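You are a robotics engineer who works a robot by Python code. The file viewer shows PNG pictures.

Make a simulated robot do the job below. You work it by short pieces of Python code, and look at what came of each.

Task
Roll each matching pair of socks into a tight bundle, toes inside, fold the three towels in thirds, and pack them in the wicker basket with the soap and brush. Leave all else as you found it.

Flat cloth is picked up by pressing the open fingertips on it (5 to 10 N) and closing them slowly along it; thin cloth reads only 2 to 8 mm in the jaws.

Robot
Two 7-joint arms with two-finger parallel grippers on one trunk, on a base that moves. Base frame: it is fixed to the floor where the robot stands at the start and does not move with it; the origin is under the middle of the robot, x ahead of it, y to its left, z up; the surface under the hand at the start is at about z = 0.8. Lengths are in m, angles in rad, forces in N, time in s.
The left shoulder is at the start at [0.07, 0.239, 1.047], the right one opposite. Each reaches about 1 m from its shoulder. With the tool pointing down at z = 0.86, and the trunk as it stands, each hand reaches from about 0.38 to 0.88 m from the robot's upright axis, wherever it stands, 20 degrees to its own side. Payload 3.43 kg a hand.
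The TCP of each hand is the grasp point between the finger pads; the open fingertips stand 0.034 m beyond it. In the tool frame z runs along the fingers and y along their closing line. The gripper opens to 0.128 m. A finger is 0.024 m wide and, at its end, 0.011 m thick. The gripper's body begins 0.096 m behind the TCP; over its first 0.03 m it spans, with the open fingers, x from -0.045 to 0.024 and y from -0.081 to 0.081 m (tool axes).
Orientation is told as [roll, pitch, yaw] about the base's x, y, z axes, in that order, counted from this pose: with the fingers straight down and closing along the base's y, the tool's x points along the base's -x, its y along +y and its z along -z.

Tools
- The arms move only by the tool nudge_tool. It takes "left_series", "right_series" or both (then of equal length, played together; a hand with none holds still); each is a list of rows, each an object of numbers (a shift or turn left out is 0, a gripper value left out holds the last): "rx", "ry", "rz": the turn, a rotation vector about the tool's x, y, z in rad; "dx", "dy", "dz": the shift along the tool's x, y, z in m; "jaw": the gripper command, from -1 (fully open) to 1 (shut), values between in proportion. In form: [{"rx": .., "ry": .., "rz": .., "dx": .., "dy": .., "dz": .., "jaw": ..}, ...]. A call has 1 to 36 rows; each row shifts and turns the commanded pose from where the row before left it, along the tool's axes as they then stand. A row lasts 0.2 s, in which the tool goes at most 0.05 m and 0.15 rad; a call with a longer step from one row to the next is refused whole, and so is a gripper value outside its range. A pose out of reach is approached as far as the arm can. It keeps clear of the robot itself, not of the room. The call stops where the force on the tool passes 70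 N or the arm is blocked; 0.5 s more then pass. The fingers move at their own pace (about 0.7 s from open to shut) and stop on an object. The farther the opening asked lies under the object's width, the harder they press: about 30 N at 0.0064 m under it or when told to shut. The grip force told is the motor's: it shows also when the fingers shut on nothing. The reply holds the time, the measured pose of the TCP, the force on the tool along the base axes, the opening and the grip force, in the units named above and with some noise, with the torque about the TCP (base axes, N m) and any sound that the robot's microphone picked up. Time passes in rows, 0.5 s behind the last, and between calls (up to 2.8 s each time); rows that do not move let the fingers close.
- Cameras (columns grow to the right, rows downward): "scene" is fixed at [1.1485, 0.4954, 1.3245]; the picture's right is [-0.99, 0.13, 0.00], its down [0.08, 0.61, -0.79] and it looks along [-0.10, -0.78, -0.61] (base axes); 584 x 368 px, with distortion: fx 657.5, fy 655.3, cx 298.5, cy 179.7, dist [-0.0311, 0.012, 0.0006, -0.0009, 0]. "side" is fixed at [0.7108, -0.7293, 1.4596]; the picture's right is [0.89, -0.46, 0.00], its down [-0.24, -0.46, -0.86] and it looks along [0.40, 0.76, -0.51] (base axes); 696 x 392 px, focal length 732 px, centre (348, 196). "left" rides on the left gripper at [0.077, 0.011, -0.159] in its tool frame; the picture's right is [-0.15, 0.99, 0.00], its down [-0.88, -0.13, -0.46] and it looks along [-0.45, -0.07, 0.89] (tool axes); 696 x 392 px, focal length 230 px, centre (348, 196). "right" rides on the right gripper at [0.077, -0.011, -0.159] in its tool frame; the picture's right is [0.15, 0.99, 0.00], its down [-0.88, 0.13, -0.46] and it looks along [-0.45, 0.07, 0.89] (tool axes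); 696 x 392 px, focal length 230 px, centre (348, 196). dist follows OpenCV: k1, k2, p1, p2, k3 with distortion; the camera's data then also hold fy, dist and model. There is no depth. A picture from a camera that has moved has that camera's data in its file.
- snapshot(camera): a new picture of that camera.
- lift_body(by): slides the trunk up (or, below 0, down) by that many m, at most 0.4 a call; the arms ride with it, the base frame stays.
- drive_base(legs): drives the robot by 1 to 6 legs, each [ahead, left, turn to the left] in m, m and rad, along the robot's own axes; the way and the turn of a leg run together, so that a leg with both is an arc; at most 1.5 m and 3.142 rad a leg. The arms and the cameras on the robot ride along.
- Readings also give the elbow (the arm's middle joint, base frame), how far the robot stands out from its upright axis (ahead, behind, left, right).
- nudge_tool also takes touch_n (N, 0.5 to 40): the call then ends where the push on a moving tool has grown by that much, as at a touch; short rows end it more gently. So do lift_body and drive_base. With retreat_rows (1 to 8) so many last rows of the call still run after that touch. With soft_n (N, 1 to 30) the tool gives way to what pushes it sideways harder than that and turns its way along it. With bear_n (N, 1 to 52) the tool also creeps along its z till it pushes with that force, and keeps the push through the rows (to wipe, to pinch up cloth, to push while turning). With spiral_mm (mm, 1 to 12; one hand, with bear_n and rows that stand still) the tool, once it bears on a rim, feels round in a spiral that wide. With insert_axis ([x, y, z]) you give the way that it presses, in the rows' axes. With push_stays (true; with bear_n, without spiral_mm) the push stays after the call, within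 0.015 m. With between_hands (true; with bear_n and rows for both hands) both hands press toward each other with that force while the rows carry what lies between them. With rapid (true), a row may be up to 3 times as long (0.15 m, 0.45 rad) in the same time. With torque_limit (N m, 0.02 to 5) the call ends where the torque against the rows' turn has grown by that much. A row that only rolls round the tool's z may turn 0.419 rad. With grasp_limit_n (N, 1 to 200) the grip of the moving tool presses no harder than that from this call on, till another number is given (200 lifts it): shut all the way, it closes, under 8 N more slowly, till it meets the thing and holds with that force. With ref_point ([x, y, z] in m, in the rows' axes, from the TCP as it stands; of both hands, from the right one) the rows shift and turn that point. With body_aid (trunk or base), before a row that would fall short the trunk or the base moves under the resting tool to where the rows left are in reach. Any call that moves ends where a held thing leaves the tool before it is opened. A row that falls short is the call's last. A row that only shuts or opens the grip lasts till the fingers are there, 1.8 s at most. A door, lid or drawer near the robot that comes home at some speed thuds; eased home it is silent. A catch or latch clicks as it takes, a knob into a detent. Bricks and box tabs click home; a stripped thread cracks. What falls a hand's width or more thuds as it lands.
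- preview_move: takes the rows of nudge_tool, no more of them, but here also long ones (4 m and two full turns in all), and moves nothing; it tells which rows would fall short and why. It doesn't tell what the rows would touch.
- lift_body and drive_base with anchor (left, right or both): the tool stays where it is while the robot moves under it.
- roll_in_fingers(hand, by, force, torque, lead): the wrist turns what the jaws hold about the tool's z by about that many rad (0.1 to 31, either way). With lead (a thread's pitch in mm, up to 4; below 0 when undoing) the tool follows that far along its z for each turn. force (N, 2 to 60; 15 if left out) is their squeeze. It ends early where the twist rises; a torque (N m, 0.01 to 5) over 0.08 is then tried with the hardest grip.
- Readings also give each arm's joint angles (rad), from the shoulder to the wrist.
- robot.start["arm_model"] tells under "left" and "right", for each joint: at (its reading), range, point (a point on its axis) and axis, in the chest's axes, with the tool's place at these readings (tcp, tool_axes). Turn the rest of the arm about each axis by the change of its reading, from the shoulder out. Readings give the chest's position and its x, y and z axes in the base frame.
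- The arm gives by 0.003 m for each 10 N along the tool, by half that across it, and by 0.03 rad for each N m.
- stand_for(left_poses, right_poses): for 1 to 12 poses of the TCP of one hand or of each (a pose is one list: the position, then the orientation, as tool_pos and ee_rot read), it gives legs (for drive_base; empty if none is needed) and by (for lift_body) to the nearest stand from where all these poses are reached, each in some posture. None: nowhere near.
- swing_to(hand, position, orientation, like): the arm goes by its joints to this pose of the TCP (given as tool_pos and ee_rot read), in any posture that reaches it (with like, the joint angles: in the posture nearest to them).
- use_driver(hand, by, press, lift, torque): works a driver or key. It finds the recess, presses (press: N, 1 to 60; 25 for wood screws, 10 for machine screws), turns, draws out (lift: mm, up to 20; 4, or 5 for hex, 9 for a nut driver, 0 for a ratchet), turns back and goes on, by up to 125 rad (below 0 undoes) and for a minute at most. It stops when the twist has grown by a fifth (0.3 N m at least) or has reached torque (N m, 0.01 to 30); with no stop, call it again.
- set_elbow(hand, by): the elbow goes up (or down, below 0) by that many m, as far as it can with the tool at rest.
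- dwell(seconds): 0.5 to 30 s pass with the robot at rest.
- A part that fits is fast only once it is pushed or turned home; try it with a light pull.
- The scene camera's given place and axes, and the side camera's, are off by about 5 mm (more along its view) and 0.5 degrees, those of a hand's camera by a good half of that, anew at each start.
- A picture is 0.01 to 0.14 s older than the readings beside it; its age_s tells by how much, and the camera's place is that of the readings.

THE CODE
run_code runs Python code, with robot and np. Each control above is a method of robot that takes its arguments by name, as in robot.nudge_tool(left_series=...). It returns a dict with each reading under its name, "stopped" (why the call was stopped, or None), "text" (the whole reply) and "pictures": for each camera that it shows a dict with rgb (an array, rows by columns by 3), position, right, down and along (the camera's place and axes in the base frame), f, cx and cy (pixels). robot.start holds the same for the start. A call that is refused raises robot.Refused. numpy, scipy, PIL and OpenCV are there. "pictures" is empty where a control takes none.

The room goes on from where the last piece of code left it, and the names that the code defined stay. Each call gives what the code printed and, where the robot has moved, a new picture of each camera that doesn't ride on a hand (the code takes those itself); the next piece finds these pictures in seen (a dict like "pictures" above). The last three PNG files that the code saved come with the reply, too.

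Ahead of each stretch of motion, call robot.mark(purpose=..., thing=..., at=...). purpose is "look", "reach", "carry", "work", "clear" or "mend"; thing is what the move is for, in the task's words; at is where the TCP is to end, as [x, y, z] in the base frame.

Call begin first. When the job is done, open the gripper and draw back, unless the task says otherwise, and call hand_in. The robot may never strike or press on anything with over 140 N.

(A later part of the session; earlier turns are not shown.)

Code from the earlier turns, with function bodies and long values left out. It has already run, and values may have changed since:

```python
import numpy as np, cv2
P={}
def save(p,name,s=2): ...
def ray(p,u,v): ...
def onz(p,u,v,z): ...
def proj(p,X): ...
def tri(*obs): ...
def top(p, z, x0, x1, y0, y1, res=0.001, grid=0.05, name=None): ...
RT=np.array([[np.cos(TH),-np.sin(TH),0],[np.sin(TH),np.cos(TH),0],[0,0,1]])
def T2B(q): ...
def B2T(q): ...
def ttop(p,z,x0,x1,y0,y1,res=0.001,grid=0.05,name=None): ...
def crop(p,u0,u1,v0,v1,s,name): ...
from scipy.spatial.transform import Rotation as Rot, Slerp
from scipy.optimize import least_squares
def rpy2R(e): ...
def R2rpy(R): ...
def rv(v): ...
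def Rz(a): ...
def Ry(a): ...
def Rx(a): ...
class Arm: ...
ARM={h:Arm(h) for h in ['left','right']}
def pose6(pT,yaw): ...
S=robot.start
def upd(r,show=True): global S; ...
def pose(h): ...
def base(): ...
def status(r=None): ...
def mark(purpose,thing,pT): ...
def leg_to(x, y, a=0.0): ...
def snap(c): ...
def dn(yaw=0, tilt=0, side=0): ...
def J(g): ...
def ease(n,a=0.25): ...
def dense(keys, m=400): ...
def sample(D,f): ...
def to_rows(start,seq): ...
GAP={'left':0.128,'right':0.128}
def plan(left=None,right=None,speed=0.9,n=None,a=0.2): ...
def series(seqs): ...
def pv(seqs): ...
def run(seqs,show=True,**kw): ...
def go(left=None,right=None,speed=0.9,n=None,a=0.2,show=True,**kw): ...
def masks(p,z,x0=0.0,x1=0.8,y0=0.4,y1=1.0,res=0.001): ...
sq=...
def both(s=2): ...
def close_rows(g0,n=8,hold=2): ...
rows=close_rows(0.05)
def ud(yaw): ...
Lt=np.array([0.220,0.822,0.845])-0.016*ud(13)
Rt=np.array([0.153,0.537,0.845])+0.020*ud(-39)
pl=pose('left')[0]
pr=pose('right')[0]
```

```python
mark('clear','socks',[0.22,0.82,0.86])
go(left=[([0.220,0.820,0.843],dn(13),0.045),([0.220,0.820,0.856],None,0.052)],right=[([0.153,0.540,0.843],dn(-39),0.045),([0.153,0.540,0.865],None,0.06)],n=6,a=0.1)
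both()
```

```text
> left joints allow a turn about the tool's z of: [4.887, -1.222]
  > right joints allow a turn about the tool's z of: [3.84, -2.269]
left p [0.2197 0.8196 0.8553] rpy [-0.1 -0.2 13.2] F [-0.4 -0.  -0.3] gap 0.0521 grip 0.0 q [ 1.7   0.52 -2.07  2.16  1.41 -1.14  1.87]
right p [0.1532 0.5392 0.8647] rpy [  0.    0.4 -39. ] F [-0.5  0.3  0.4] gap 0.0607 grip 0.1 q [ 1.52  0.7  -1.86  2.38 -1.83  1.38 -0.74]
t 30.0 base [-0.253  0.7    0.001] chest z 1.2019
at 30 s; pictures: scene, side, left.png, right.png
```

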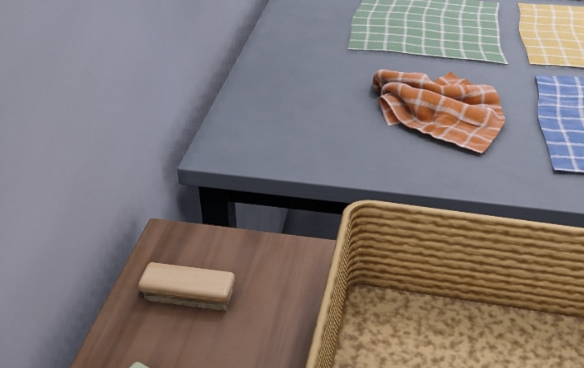

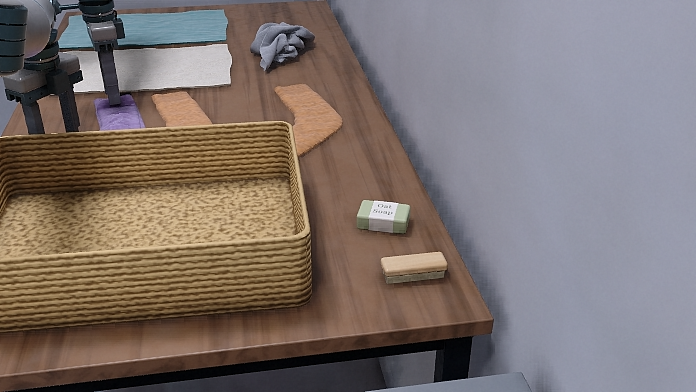

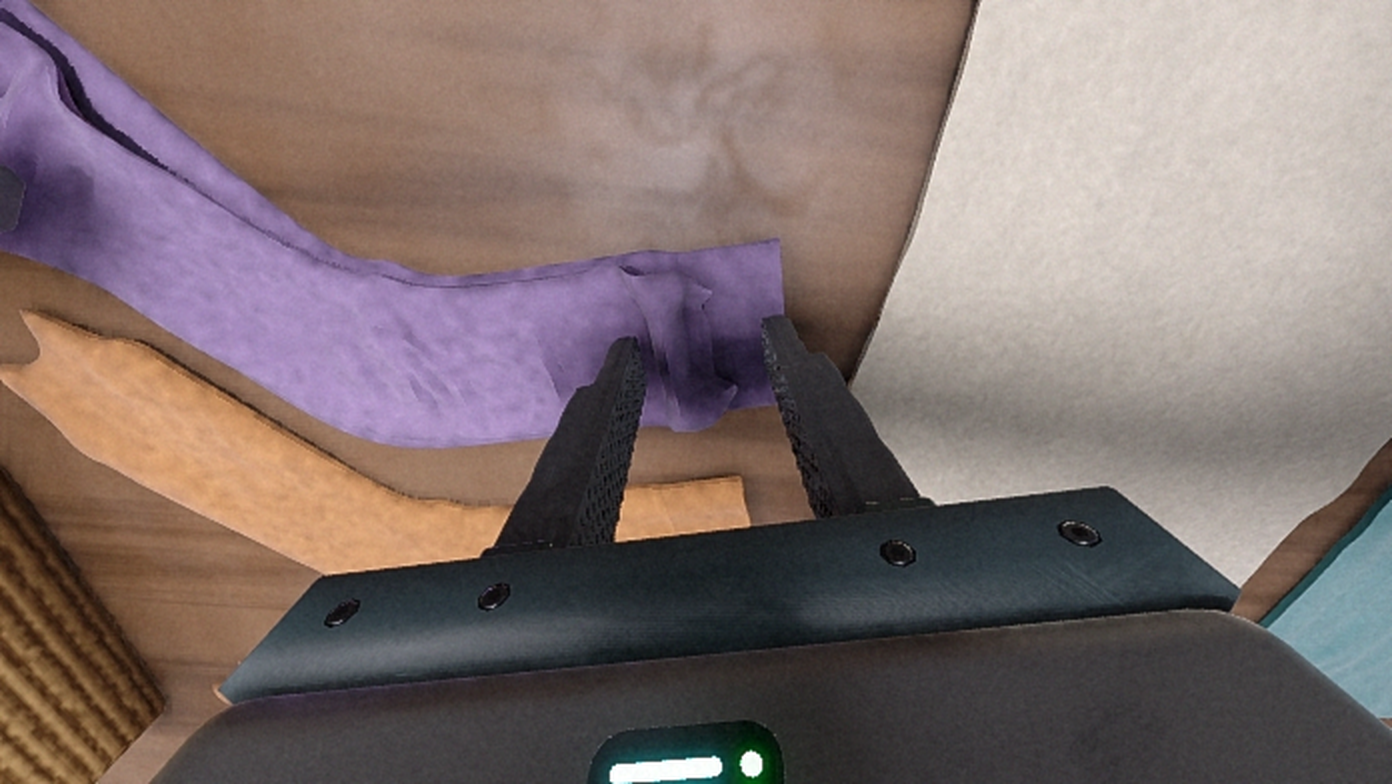

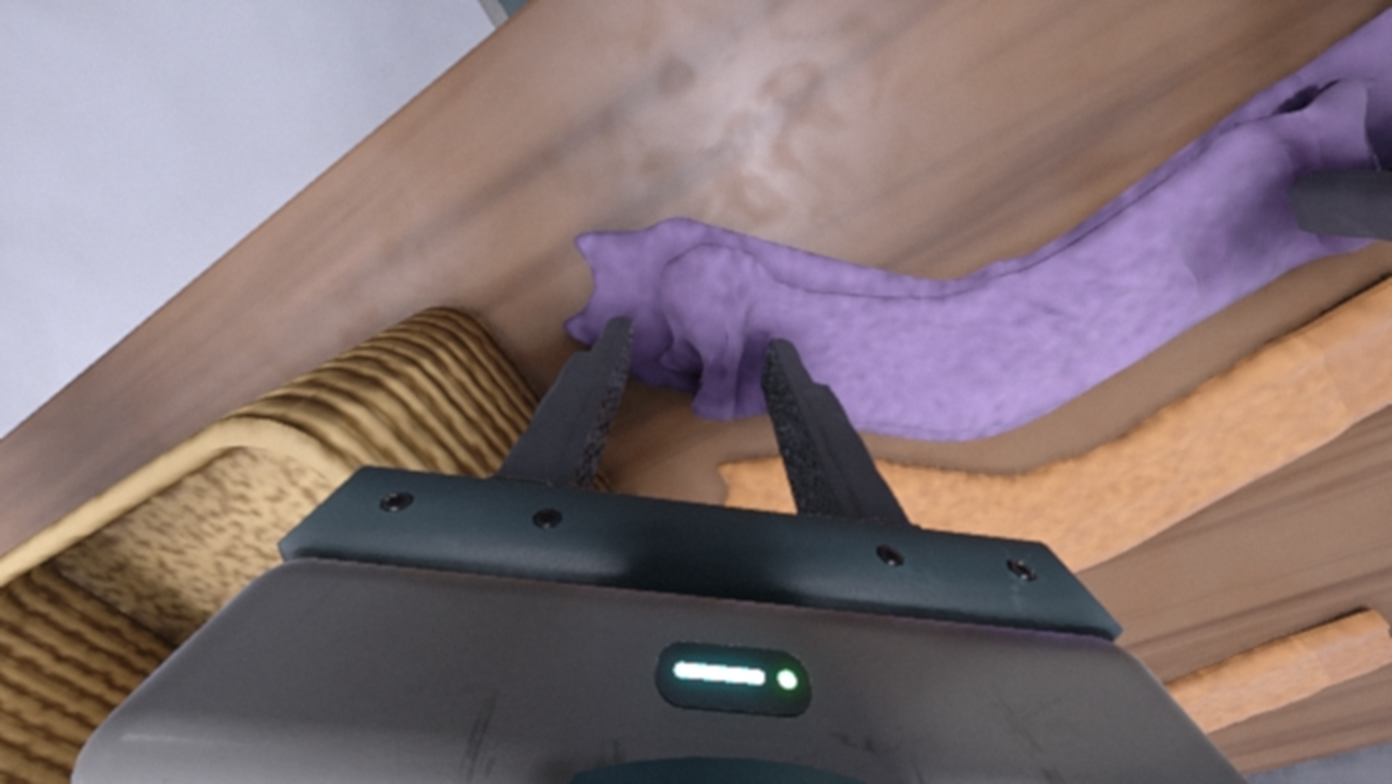

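```python
def chest():
    return B2T(S['chest position']),RT.T@np.array(S['chest axes']).T
def fkT(h,q,full=False):
    c,C=chest();r=ARM[h].fk(q,True)
    return (C@r[0]+c,C@r[1],r[2]@C.T+c,r[3]@C.T) if full else (C@r[0]+c,C@r[1])
def ikT(h,p,R,q0=None):
    c,C=chest();return ARM[h].ik(C.T@(np.asarray(p)-c),C.T@R,S[h+'_joint angles'] if q0 is None else q0)
for h in ARM: print(h,fkT(h,S[h+'_joint angles'])[0]-pose(h)[0],Rot.from_matrix(fkT(h,S[h+'_joint angles'])[1].T@pose(h)[1]).as_rotvec())
def straight(pT,tilt,q0=[1.2,0.7,-1.5,1.8]):
    def f(x):
        p,R=fkT('right',np.r_[x,0,0,0]);return np.r_[p-pT,0.3*(R[2,2]+np.sin(np.radians(tilt)))]
    s=least_squares(f,q0);return s.x,s.cost
for pT in([0.33,0.72,1.0],[0.28,0.72,1.0],[0.40,0.66,1.0],[0.42,0.60,1.02]):
  for tilt in(0,10,20):
    x,c=straight(np.array(pT),tilt);p,R,ps,ax=fkT('right',np.r_[x,-2.8,0,-2.9],True)
    z=R[:,2];psi=np.degrees(np.arctan2(z[1],z[0]))
    # roll needed from there till the tool's x is upright
    up=np.array([0,0,1.]);a=np.arctan2(up@R[:,1],up@R[:,0])
    ql,e=ikT('left',np.array(pT)+[0,0,0.36],dn(psi))
    print(pT,tilt,x.round(2),round(c,6),'psi',psi.round(0),'elbow',ps[3].round(2),'roll to x-up',a.round(2),'ax5.z',(ax[4]@z).round(2),(ax[6]@z).round(2),'L',ql.round(2),round(e,4))
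```

```text
left [-2.90124610e-03  1.94894991e-05  2.58552557e-03] [-0.00069574  0.0048517  -0.00010084]
right [-0.00347052 -0.00044271  0.00214609] [0.00120115 0.00385555 0.00091889]
[0.33, 0.72, 1.0] 0 [ 0.96  0.74 -1.35  2.  ] 0.0 psi 69.0 elbow [0.1  0.19 1.02] roll to x-up -2.64 ax5.z 1.0 1.0 L [ 2.33  0.16 -1.78  1.14  2.29 -1.82  2.2 ] 0.0001
[0.33, 0.72, 1.0] 10 [ 1.3   0.75 -1.67  2.  ] 0.0 psi 74.0 elbow [0.14 0.19 1.11] roll to x-up -2.46 ax5.z 1.0 1.0 L [ 2.34  0.16 -1.79  1.14  2.3  -1.81  2.27] 0.0001
[0.33, 0.72, 1.0] 20 [ 1.6   0.69 -1.96  2.  ] 0.0 psi 76.0 elbow [0.17 0.21 1.2 ] roll to x-up -2.29 ax5.z 1.0 1.0 L [ 2.34  0.16 -1.79  1.14  2.3  -1.81  2.31] 0.0001
[0.28, 0.72, 1.0] 0 [ 0.95  0.78 -1.37  2.1 ] 0.0 psi 73.0 elbow [0.09 0.18 1.02] roll to x-up -2.66 ax5.z 1.0 1.0 L [ 2.38  0.23 -1.76  1.33  2.34 -1.77  2.39] 0.0
[0.28, 0.72, 1.0] 10 [ 1.3   0.79 -1.7   2.1 ] 0.0 psi 78.0 elbow [0.13 0.18 1.11] roll to x-up -2.49 ax5.z 1.0 1.0 L [ 2.39  0.22 -1.76  1.33  2.34 -1.77  2.47] 0.0
[0.28, 0.72, 1.0] 20 [ 1.61  0.72 -1.99  2.1 ] 0.0 psi 80.0 elbow [0.16 0.2  1.2 ] roll to x-up -2.34 ax5.z 1.0 1.0 L [ 2.39  0.22 -1.77  1.33  2.35 -1.76  2.51] 0.0
[0.4, 0.66, 1.0] 0 [ 0.93  0.78 -1.25  1.9 ] 0.0 psi 60.0 elbow [0.09 0.18 1.01] roll to x-up -2.62 ax5.z 1.0 1.0 L [ 2.23 -0.14 -1.81  0.55  2.2  -1.95  1.78] 0.0001
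[0.4, 0.66, 1.0] 10 [ 1.28  0.81 -1.61  1.9 ] 0.0 psi 64.0 elbow [0.12 0.17 1.11] roll to x-up -2.43 ax5.z 1.0 1.0 L [ 2.23 -0.14 -1.81  0.55  2.2  -1.95  1.85] 0.0001
[0.4, 0.66, 1.0] 20 [ 1.6   0.76 -1.95  1.9 ] 0.0 psi 66.0 elbow [0.15 0.18 1.2 ] roll to x-up -2.26 ax5.z 1.0 1.0 L [ 2.23 -0.14 -1.81  0.55  2.21 -1.95  1.88] 0.0001
[0.42, 0.6, 1.02] 0 [ 0.93  0.87 -1.2   1.91] 0.0 psi 55.0 elbow [0.07 0.15 1.03] roll to x-up -2.57 ax5.z 1.0 1.0 L [ 2.24 -0.37 -2.29  0.18  2.62 -1.98  1.52] 0.0296
[0.42, 0.6, 1.02] 10 [ 1.31  0.91 -1.61  1.91] 0.0 psi 58.0 elbow [0.1  0.14 1.13] roll to x-up -2.39 ax5.z 1.0 1.0 L [ 2.24 -0.37 -2.29  0.18  2.62 -1.98  1.58] 0.0296
[0.42, 0.6, 1.02] 20 [ 1.67  0.86 -1.99  1.91] 0.0 psi 60.0 elbow [0.12 0.15 1.22] roll to x-up -2.21 ax5.z 1.0 1.0 L [ 2.24 -0.37 -2.29  0.18  2.62 -1.98  1.61] 0.0296
at 30 s; pictures: none, as the robot has not moved
```

```python
def pinch(hands,g0=None,down=None,f=7,n=9,ztouch=0.838,show=True):
    ser={}
    for h in hands:
        p,R=pose(h);d=max(0,(p[2]-ztouch-0.002)/(-R[2,2])) if down is None else down
        ser[h+'_series']=[dict(dz=d*w) for w in(0.4,0.35,0.25)]+[dict(dz=0.0)]*3
    upd(robot.nudge_tool(**ser,bear_n=f),show)
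    ser={}
    for h in hands:
        g=S[h+'_finger_gap']
        ser[h+'_series']=[dict(jaw=J(g*(1-(i+1)/n)),dx=1e-4*(-1)**i) for i in range(n)]+[dict(jaw=1.0)]*2;GAP[h]=0
    upd(robot.nudge_tool(**ser,bear_n=f),show)
mark('reach','socks',[0.22,0.82,0.839])
pinch(['left'],ztouch=0.839)
save(snap('left'),'left.png');save(snap('right'),'right.png')
```

```text
> left joints allow a turn about the tool's z of: [4.887, -1.222]
left p [0.2199 0.82   0.8374] rpy [-0.4 -0.2 13.2] F [-1.   2.1  9.6] gap 0.0519 grip 0.1 q [ 1.66  0.52 -2.08  2.14  1.37 -1.13  1.88]
right p [0.1528 0.54   0.8648] rpy [ -0.1   0.4 -39. ] F [-0.1  0.7  0.2] gap 0.0607 grip 0.0 q [ 1.52  0.69 -1.86  2.38 -1.83  1.38 -0.74]
t 31.4 base [-0.253  0.7    0.001] chest z 1.202
  > left joints allow a turn about the tool's z of: [4.887, -1.222]
left p [0.2201 0.8199 0.8377] rpy [-0.4 -0.2 13.1] F [-0.2 -0.1  7.6] gap 0.0075 grip 14.0 q [ 1.66  0.52 -2.08  2.14  1.37 -1.14  1.87]
right p [0.1528 0.5397 0.8651] rpy [  0.    0.4 -39. ] F [0.  0.3 0.2] gap 0.0607 grip 0.0 q [ 1.52  0.69 -1.86  2.38 -1.83  1.38 -0.74]
t 40.2 base [-0.253  0.7    0.001] chest z 1.202
at 40 s; pictures: scene, side, left.png, right.png
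```

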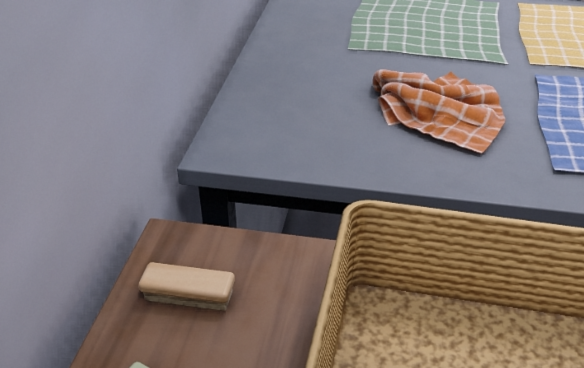

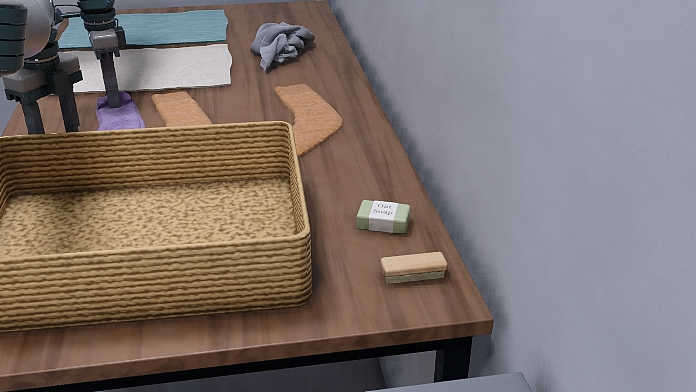

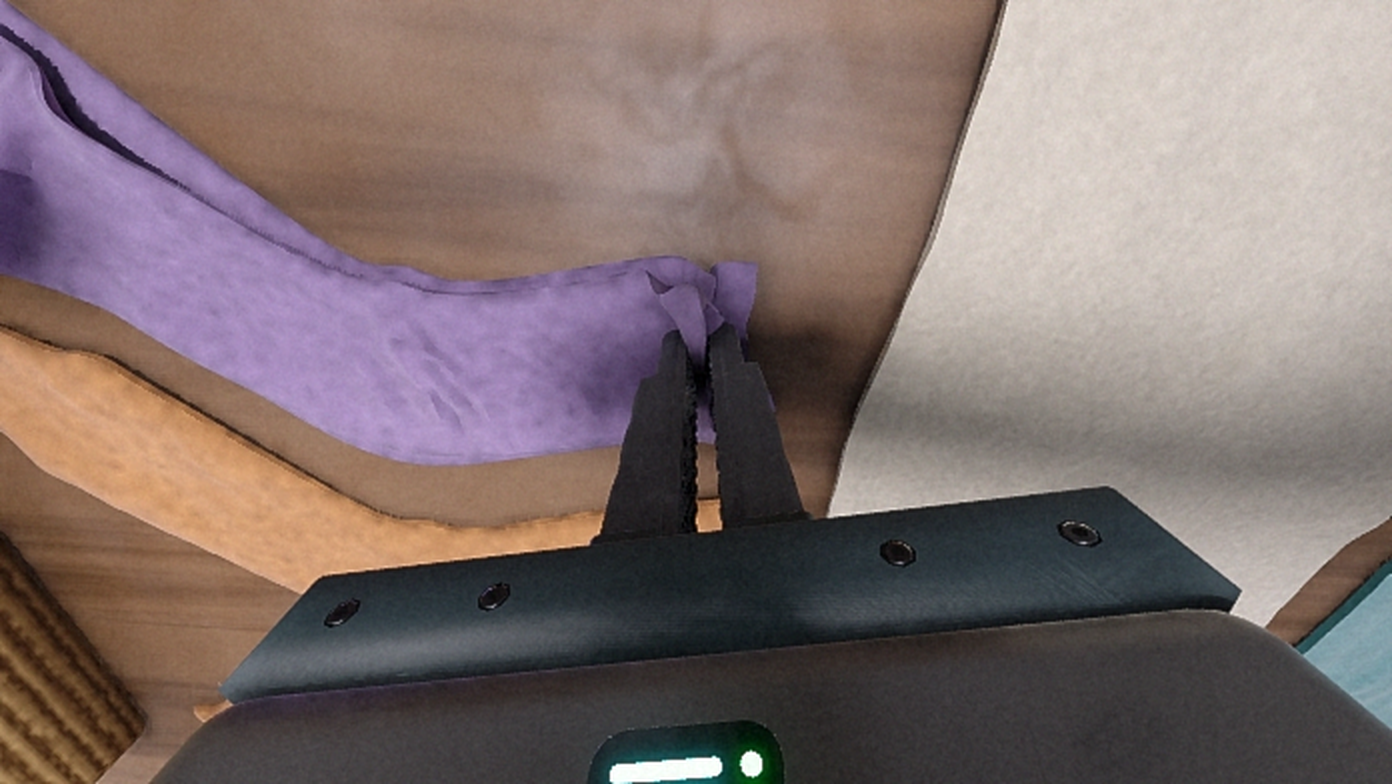

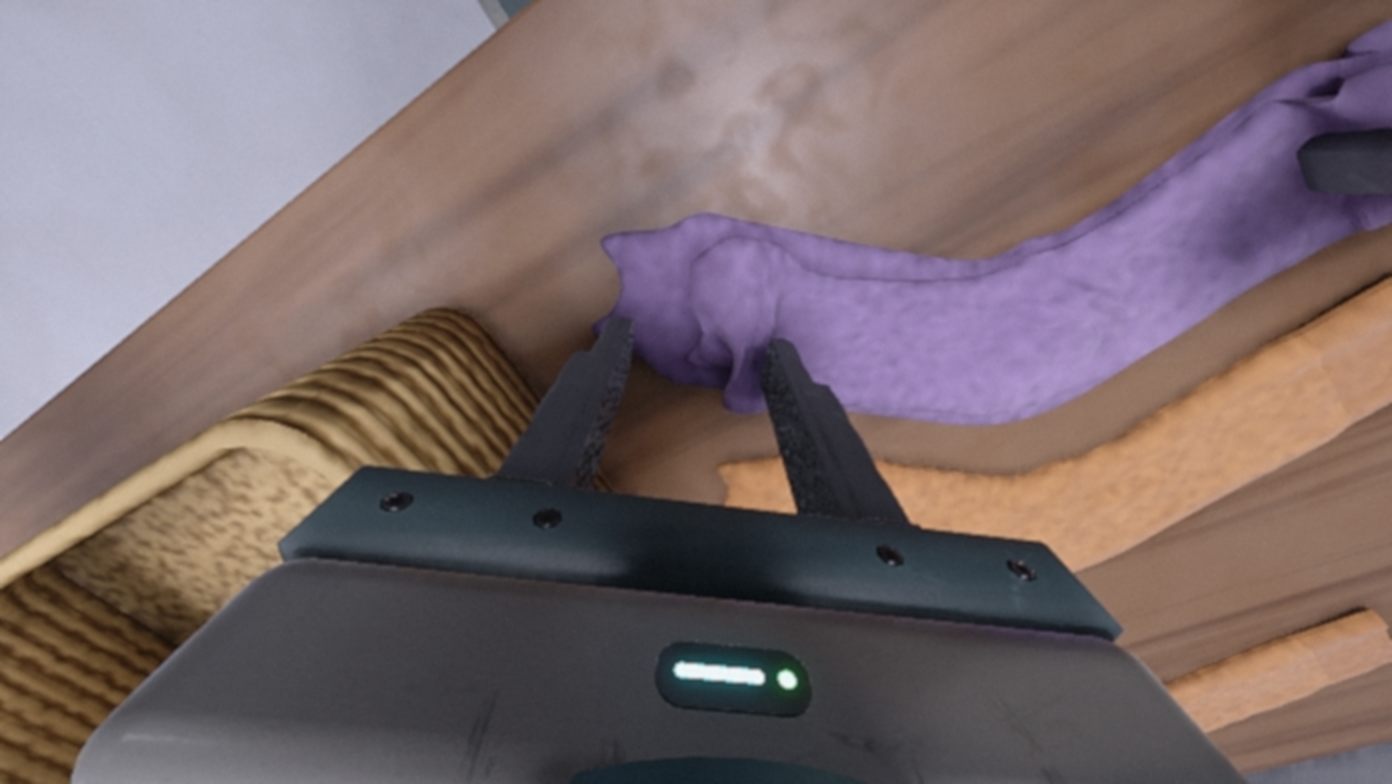

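```python
WP=np.array([0.33,0.72,1.01])
x,c=straight(WP,10);QW=np.r_[x,-2.7,0,-2.8];pW,RW=fkT('right',QW);print(QW.round(2),pW,RW.round(2))
# hand outline in tool axes, for clearance checks
HB=np.array([[x,y,z] for x in(-0.045,0.03) for y in(-0.082,0.082) for z in(-0.096,-0.15)]+[[x,y,0.034] for x in(-0.012,0.012) for y in(-0.075,0.075)]+[[x,y,z] for x in(0.05,0.105) for y in(-0.045,0.045) for z in(-0.15,-0.19)]+[[0.055*np.cos(a),0.055*np.sin(a),z] for a in np.arange(0,6.2,0.8) for z in(-0.2,-0.28)])
def clear(p,R):
    X=HB@R.T+p;inb=(X[:,1]<0.46)&(X[:,0]>0.04)&(X[:,0]<0.58)
    return np.min(X[:,2]-np.where(inb,0.92,0.80))
q0,_=ikT('right',[0.17,0.53,1.02],dn(-45))
for f in np.linspace(0,1,11):
    p,R=fkT('right',q0+f*(QW-q0));print(round(f,1),p.round(3),R[:,2].round(2),round(clear(p,R),3))
PSI=np.degrees(np.arctan2(RW[1,2],RW[0,2]));print(PSI)
qmid=q0+0.75*(QW-q0)
keysR=[([0.16,0.535,0.95],dn(-40),0.08)]+[(*fkT('right',q0+f*(QW-q0)),0.1) for f in(0.1,0.25,0.4,0.55,0.7,0.8)]
keysL=[([0.215,0.81,0.92],dn(14)),([0.21,0.78,1.10],dn(25)),([0.26,0.83,1.30],dn(50)),([0.36,0.90,1.39],dn(PSI))]
sq=plan(left=keysL,right=keysR,speed=0.85);pv(sq)
print(min(np.linalg.norm(a[0]-b[0]) for a,b in zip(sq['left'],sq['right'])))
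for a,b in zip(sq['left'],sq['right']): print(a[0].round(2),b[0].round(2),round(clear(b[0],b[1]),3))
```

```text
[ 1.33  0.75 -1.68  2.   -2.7   0.   -2.8 ] [0.3299996  0.71996106 1.00978753] [[ 0.42 -0.86  0.28]
 [-0.28  0.16  0.95]
 [-0.86 -0.48 -0.17]]
0.0 [0.17 0.53 1.02] [ 0. -0. -1.] 0.186
0.1 [0.203 0.565 1.008] [ 0.08  0.15 -0.98] 0.161
0.2 [0.236 0.597 1.001] [ 0.16  0.3  -0.94] 0.144
0.3 [0.267 0.625 0.999] [ 0.24  0.42 -0.87] 0.133
0.4 [0.295 0.649 1.001] [ 0.31  0.54 -0.78] 0.131
0.5 [0.317 0.669 1.005] [ 0.36  0.63 -0.68] 0.137
0.6 [0.334 0.685 1.009] [ 0.39  0.72 -0.57] 0.15
0.7 [0.344 0.698 1.014] [ 0.4   0.79 -0.46] 0.169
0.8 [0.346 0.708 1.016] [ 0.38  0.85 -0.35] 0.143
0.9 [0.342 0.715 1.015] [ 0.34  0.9  -0.26] 0.115
1.0 [0.33 0.72 1.01] [ 0.28  0.95 -0.17] 0.087
73.7417647170649
preview 25 rows: every row is in reach
0.18769624920944178
[0.22 0.82 0.84] [0.15 0.54 0.87] 0.035
[0.22 0.82 0.85] [0.15 0.54 0.88] 0.047
[0.22 0.82 0.87] [0.15 0.54 0.9 ] 0.068
[0.22 0.81 0.89] [0.16 0.54 0.93] 0.097
[0.22 0.81 0.92] [0.17 0.54 0.97] 0.13
[0.21 0.81 0.95] [0.19 0.55 1.  ] 0.155
[0.21 0.8  0.98] [0.21 0.57 1.01] 0.159
[0.21 0.79 1.01] [0.23 0.59 1.  ] 0.15
[0.21 0.79 1.04] [0.24 0.6  1.  ] 0.142
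[0.21 0.78 1.07] [0.26 0.61 1.  ] 0.136
[0.21 0.78 1.1 ] [0.27 0.63 1.  ] 0.133
[0.21 0.78 1.14] [0.28 0.64 1.  ] 0.132
[0.22 0.79 1.17] [0.29 0.65 1.  ] 0.131
[0.22 0.79 1.2 ] [0.3  0.66 1.  ] 0.132
[0.23 0.8  1.23] [0.31 0.67 1.  ] 0.136
[0.24 0.81 1.25] [0.32 0.67 1.01] 0.14
[0.25 0.82 1.28] [0.33 0.68 1.01] 0.146
[0.26 0.83 1.31] [0.34 0.69 1.01] 0.153
[0.28 0.85 1.33] [0.34 0.69 1.01] 0.16
[0.3  0.86 1.35] [0.34 0.7  1.01] 0.168
[0.32 0.87 1.37] [0.35 0.7  1.01] 0.164
[0.34 0.89 1.38] [0.35 0.7  1.02] 0.155
[0.35 0.89 1.38] [0.35 0.71 1.02] 0.148
[0.36 0.9  1.39] [0.35 0.71 1.02] 0.144
[0.36 0.9  1.39] [0.35 0.71 1.02] 0.143
at 40 s; pictures: scene, side
```

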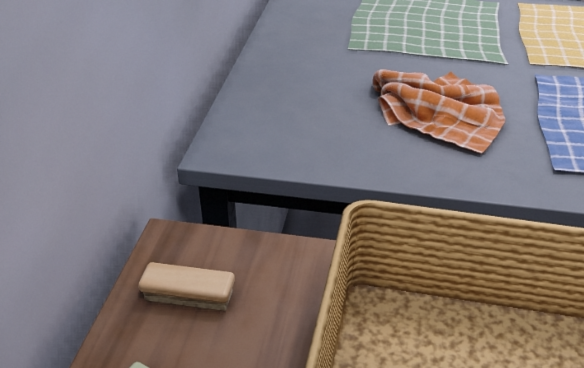

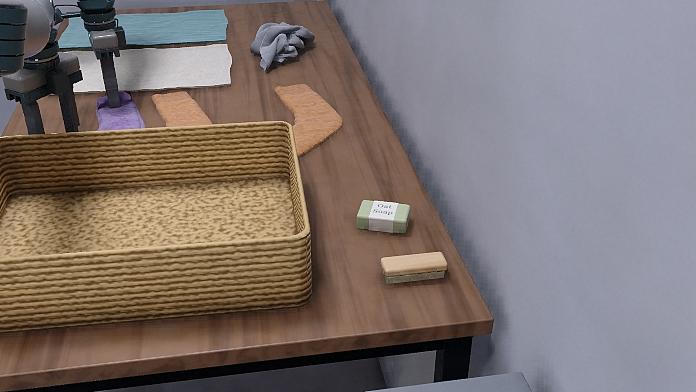

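```python
mark('work','socks',[0.36,0.90,1.39])
keysL=[([0.215,0.81,0.92],dn(14)),([0.20,0.77,1.10],dn(22)),([0.24,0.81,1.29],dn(45)),([0.37,0.91,1.40],dn(PSI))]
go(left=keysL,right=[([0.16,0.52,0.96],dn(-42),0.08),([0.19,0.53,1.02],dn(-50),0.10)],speed=0.8)
def swing(h,p,R,like=None,show=True):
    kw={} if like is None else dict(like=[float(v) for v in like])
    return upd(robot.swing_to(hand=h,position=[float(v) for v in T2B(p)],orientation=[float(v) for v in R2rpy(RT@R)],**kw),show)
mark('reach','socks',WP)
pW,RW=fkT('right',QW)
swing('right',pW,RW,QW)
both()
```

```text
> left joints allow a turn about the tool's z of: [4.887, -1.222]
  > right joints allow a turn about the tool's z of: [3.665, -2.269]
left p [0.3715 0.9083 1.3981] rpy [ 0.3 -0.1 73.5] F [-0.5 -0.5 -0.8] gap 0.007 grip 13.9 q [ 2.39  0.38 -1.92  1.03  2.23 -1.95  1.92]
right p [0.1896 0.5305 1.0203] rpy [ -0.1  -0.1 -50. ] F [-0.1  0.5  0.7] gap 0.0988 grip 0.1 q [ 1.81  0.73 -1.67  2.31 -1.41  1.5  -0.7 ]
t 45.0 base [-0.253  0.7    0.001] chest z 1.2018
left p [0.3716 0.908  1.3981] rpy [ 0.2 -0.2 73.5] F [-0.3  0.1 -0.4] gap 0.007 grip 13.6 q [ 2.39  0.38 -1.92  1.03  2.23 -1.95  1.92]
right p [0.3309 0.7197 1.01  ] rpy [-69.8 -59.6 146.1] F [ 1.5 -0.1  2. ] gap 0.0988 grip 0.0 q [ 1.33  0.76 -1.68  2.02 -2.8   0.01 -2.7 ]
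t 48.7 base [-0.253  0.7    0.001] chest z 1.2019
at 49 s; pictures: scene, side, left.png, right.png
```

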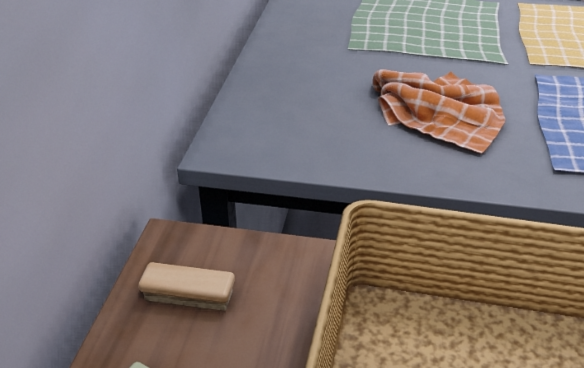

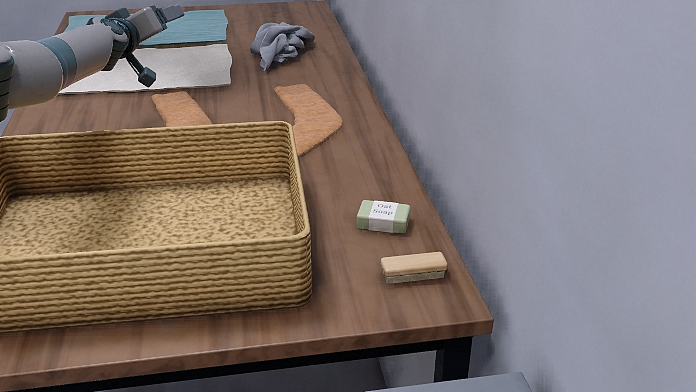

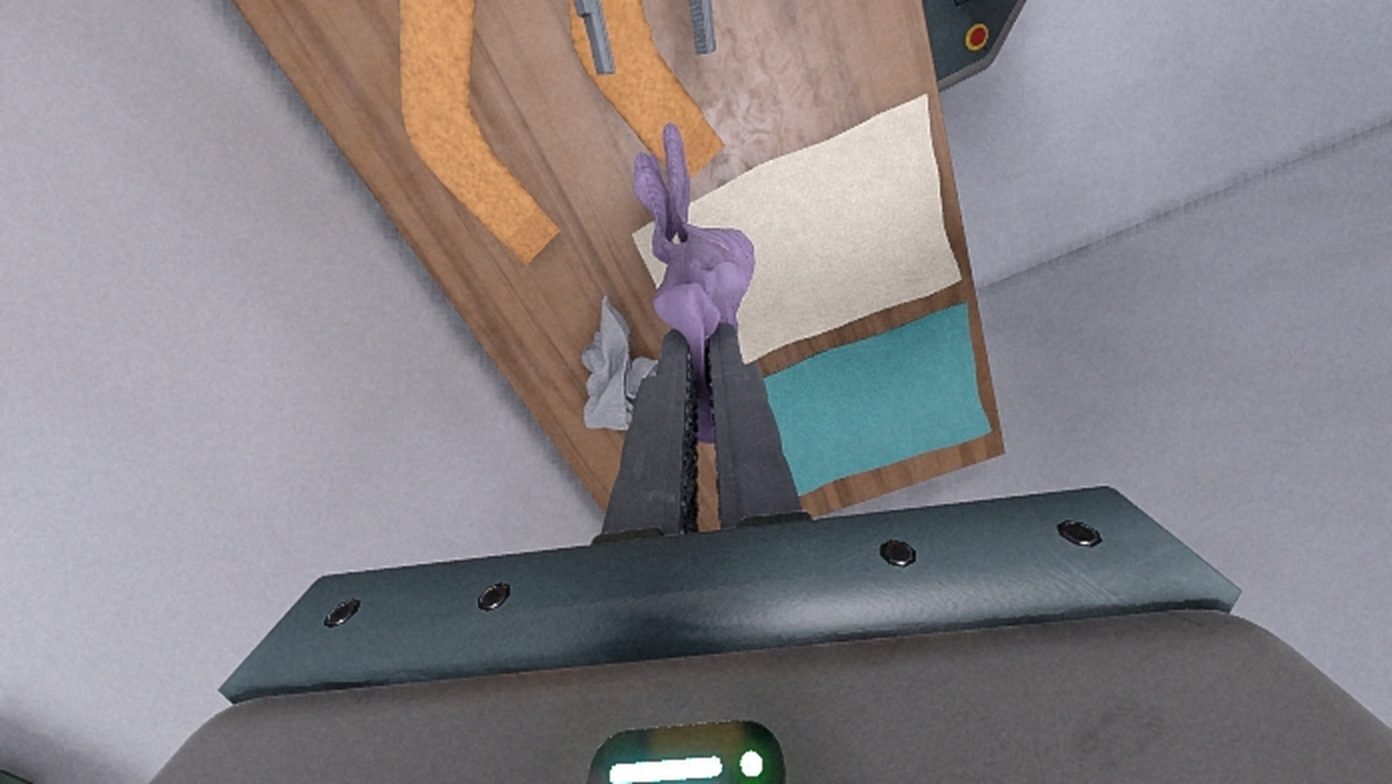

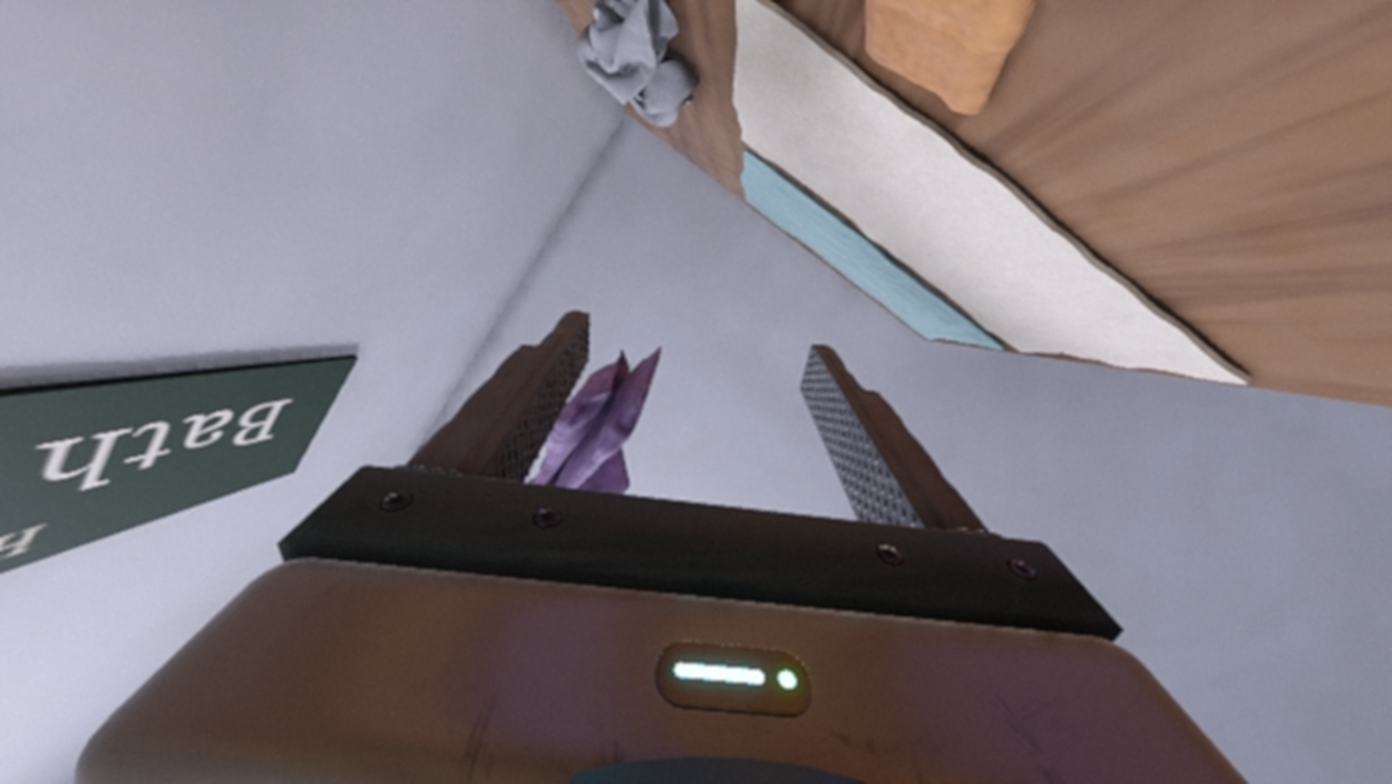

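```python
for a in[(670,125),(643,153),(675,150),(648,175)]:
    for b in[(660,348),(622,350)]:
        X,e=tri((P['left'],a[0]/2,a[1]/2),(P['right'],b[0]/2,b[1]/2));print(a,b,B2T(X).round(3),e)
for n in(28,):
    r=robot.preview_move(right_series=[dict(rz=0.4)]*n);print(r['text'])
r=robot.preview_move(right_series=[dict(rz=0.14)]*36);print(r['text'])
crop(P['left'],290,400,0,200,6,'c.png');crop(P['right'],240,370,150,260,8,'c2.png')
```

```text
(670, 125) (660, 348) [0.355 0.802 1.021] [array([-2.4,  0.9]), array([3.7, 2.5])]
(670, 125) (622, 350) [0.363 0.801 1.034] [array([-6.6,  1.9]), array([10.1,  6.6])]
(643, 153) (660, 348) [0.374 0.815 1.025] [array([ 5.6, -2. ]), array([-8.9, -5.3])]
(643, 153) (622, 350) [0.382 0.814 1.039] [array([ 1.3, -0.4]), array([-2.1, -1.2])]
(675, 150) (660, 348) [0.359 0.824 1.025] [array([-1.8,  0.6]), array([2.6, 1.8])]
(675, 150) (622, 350) [0.367 0.822 1.039] [array([-6.3,  1.8]), array([9. , 5.9])]
(648, 175) (660, 348) [0.377 0.835 1.029] [array([ 6. , -2.1]), array([-9. , -5.3])]
(648, 175) (622, 350) [0.386 0.834 1.044] [array([ 1.5, -0.4]), array([-2.1, -1.2])]
every row is in reach
every row is in reach
at 49 s; pictures: scene, side, c.png, c2.png
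```

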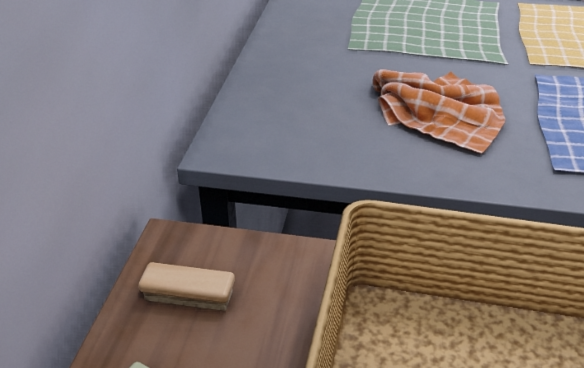

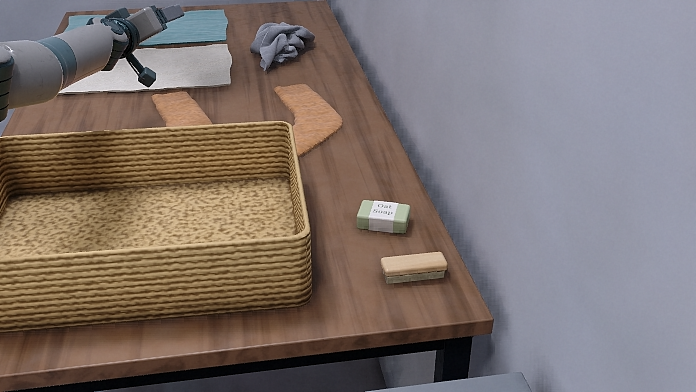

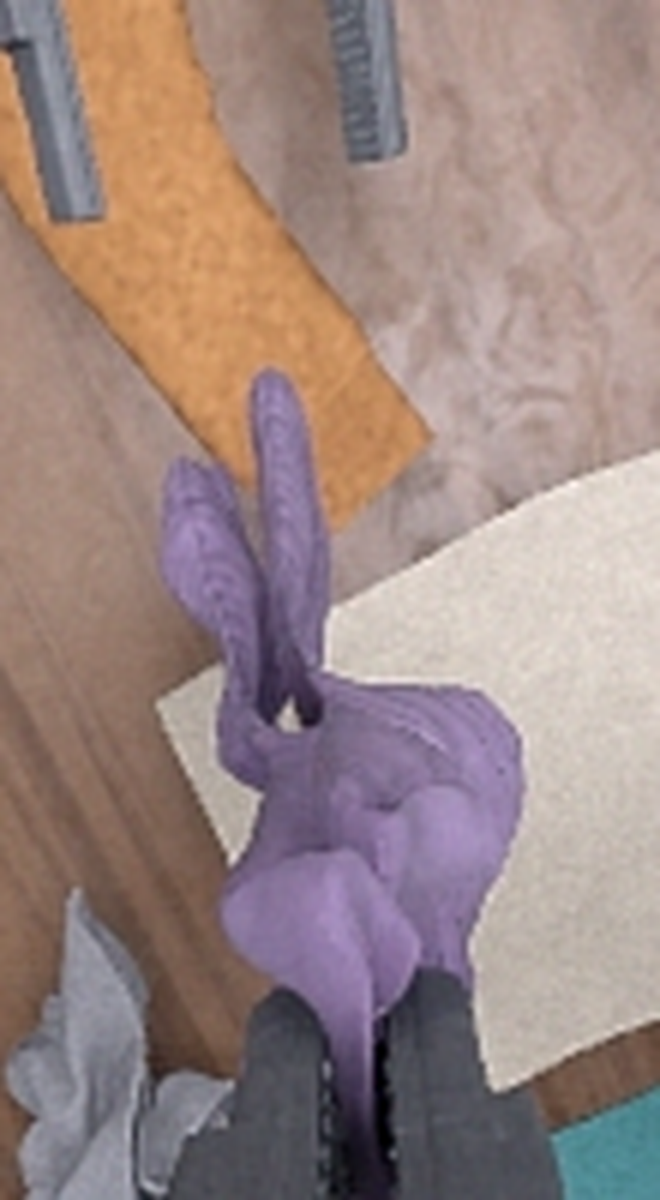

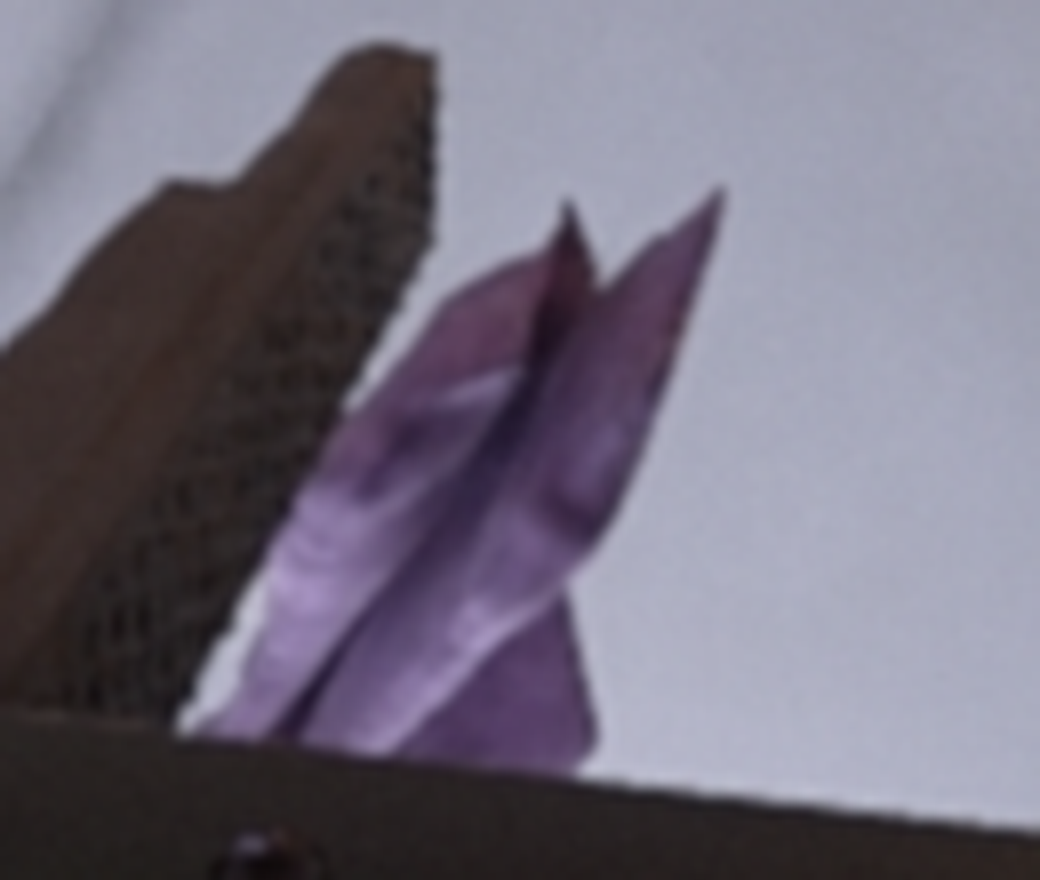

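```python
ax0=np.array([0.28,0.96,0]);n0=np.array([0.96,-0.28,0]);pr=pose('right')[0]
for a,z in[((670,125),1.06),((643,153),1.075)]:
    X=B2T(onz(P['left'],a[0]/2,a[1]/2,z));print(X.round(3),(X-pr)@ax0,(X-pr)@n0)
for tilt in(26,30):
    WP=np.array([0.372,0.832,1.074])
    x,c=straight(WP,tilt,[1.7,0.7,-2.0,1.9]);QW=np.r_[x,-2.8,0,-2.8];pW,RW=fkT('right',QW)
    print(tilt,QW.round(2),c,pW.round(3),RW.round(2),np.degrees(np.arctan2(RW[1,2],RW[0,2])))
q0=np.array(S['right_joint angles'])
for f in np.linspace(0,1,6):
    p,R=fkT('right',q0+f*(QW-q0));print(round(f,1),p.round(3),((p-pr)@n0).round(3),R[:,2].round(2),R[:,1].round(2))
```

```text
[0.349 0.805 1.06 ] 0.08675921055150816 -0.006506682270048681
[0.381 0.815 1.075] 0.10599817032693482 0.021634212687001483
26 [ 1.9   0.35 -2.09  1.81 -2.8   0.   -2.8 ] 2.2797040158717272e-26 [0.372 0.832 1.074] [[ 0.82 -0.52  0.22]
 [-0.41 -0.27  0.87]
 [-0.4  -0.81 -0.44]] 75.86168265091324
30 [ 1.98  0.3  -2.17  1.81 -2.8   0.   -2.8 ] 1.14846720785874e-22 [0.372 0.832 1.074] [[ 0.85 -0.47  0.23]
 [-0.42 -0.36  0.83]
 [-0.31 -0.81 -0.5 ]] 74.59503367952279
0.0 [0.327 0.72  1.013] -0.004 [ 0.28  0.95 -0.17] [-0.86  0.16 -0.48]
0.2 [0.332 0.754 1.025] -0.009 [ 0.23  0.95 -0.22] [-0.82  0.07 -0.56]
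0.4 [0.337 0.783 1.037] -0.011 [ 0.2   0.94 -0.28] [-0.76 -0.03 -0.64]
0.6 [0.345 0.806 1.047] -0.01 [ 0.18  0.92 -0.35] [-0.68 -0.14 -0.72]
0.8 [0.356 0.822 1.059] -0.004 [ 0.19  0.88 -0.43] [-0.58 -0.25 -0.77]
1.0 [0.372 0.832 1.074] 0.008 [ 0.23  0.83 -0.5 ] [-0.47 -0.36 -0.81]
at 49 s; pictures: none, as the robot has not moved
```

```python
WP=np.array([0.370,0.828,1.072])
x,c=straight(WP,28,[1.7,0.7,-2.0,1.9]);QW=np.r_[x,-2.35,0,-2.35];pW,RW=fkT('right',QW);print(RW.round(2))
mark('reach','socks',WP)
swing('right',pW,RW,QW)
both()
```

```text
[[ 0.12 -0.97  0.22]
 [-0.5   0.13  0.85]
 [-0.86 -0.22 -0.47]]
left p [0.3715 0.909  1.3978] rpy [ 0.3 -0.2 73.5] F [-0.3  0.  -0.4] gap 0.007 grip 12.8 q [ 2.4   0.38 -1.92  1.03  2.23 -1.95  1.92]
right p [0.3707 0.8282 1.0724] rpy [-24.7 -58.9 103.9] F [-0.1 -1.   1.4] gap 0.0988 grip 0.1 q [ 1.94  0.34 -2.13  1.83 -2.4   0.01 -2.3 ]
t 51.1 base [-0.253  0.7    0.001] chest z 1.2019
at 51 s; pictures: scene, side, left.png, right.png
```

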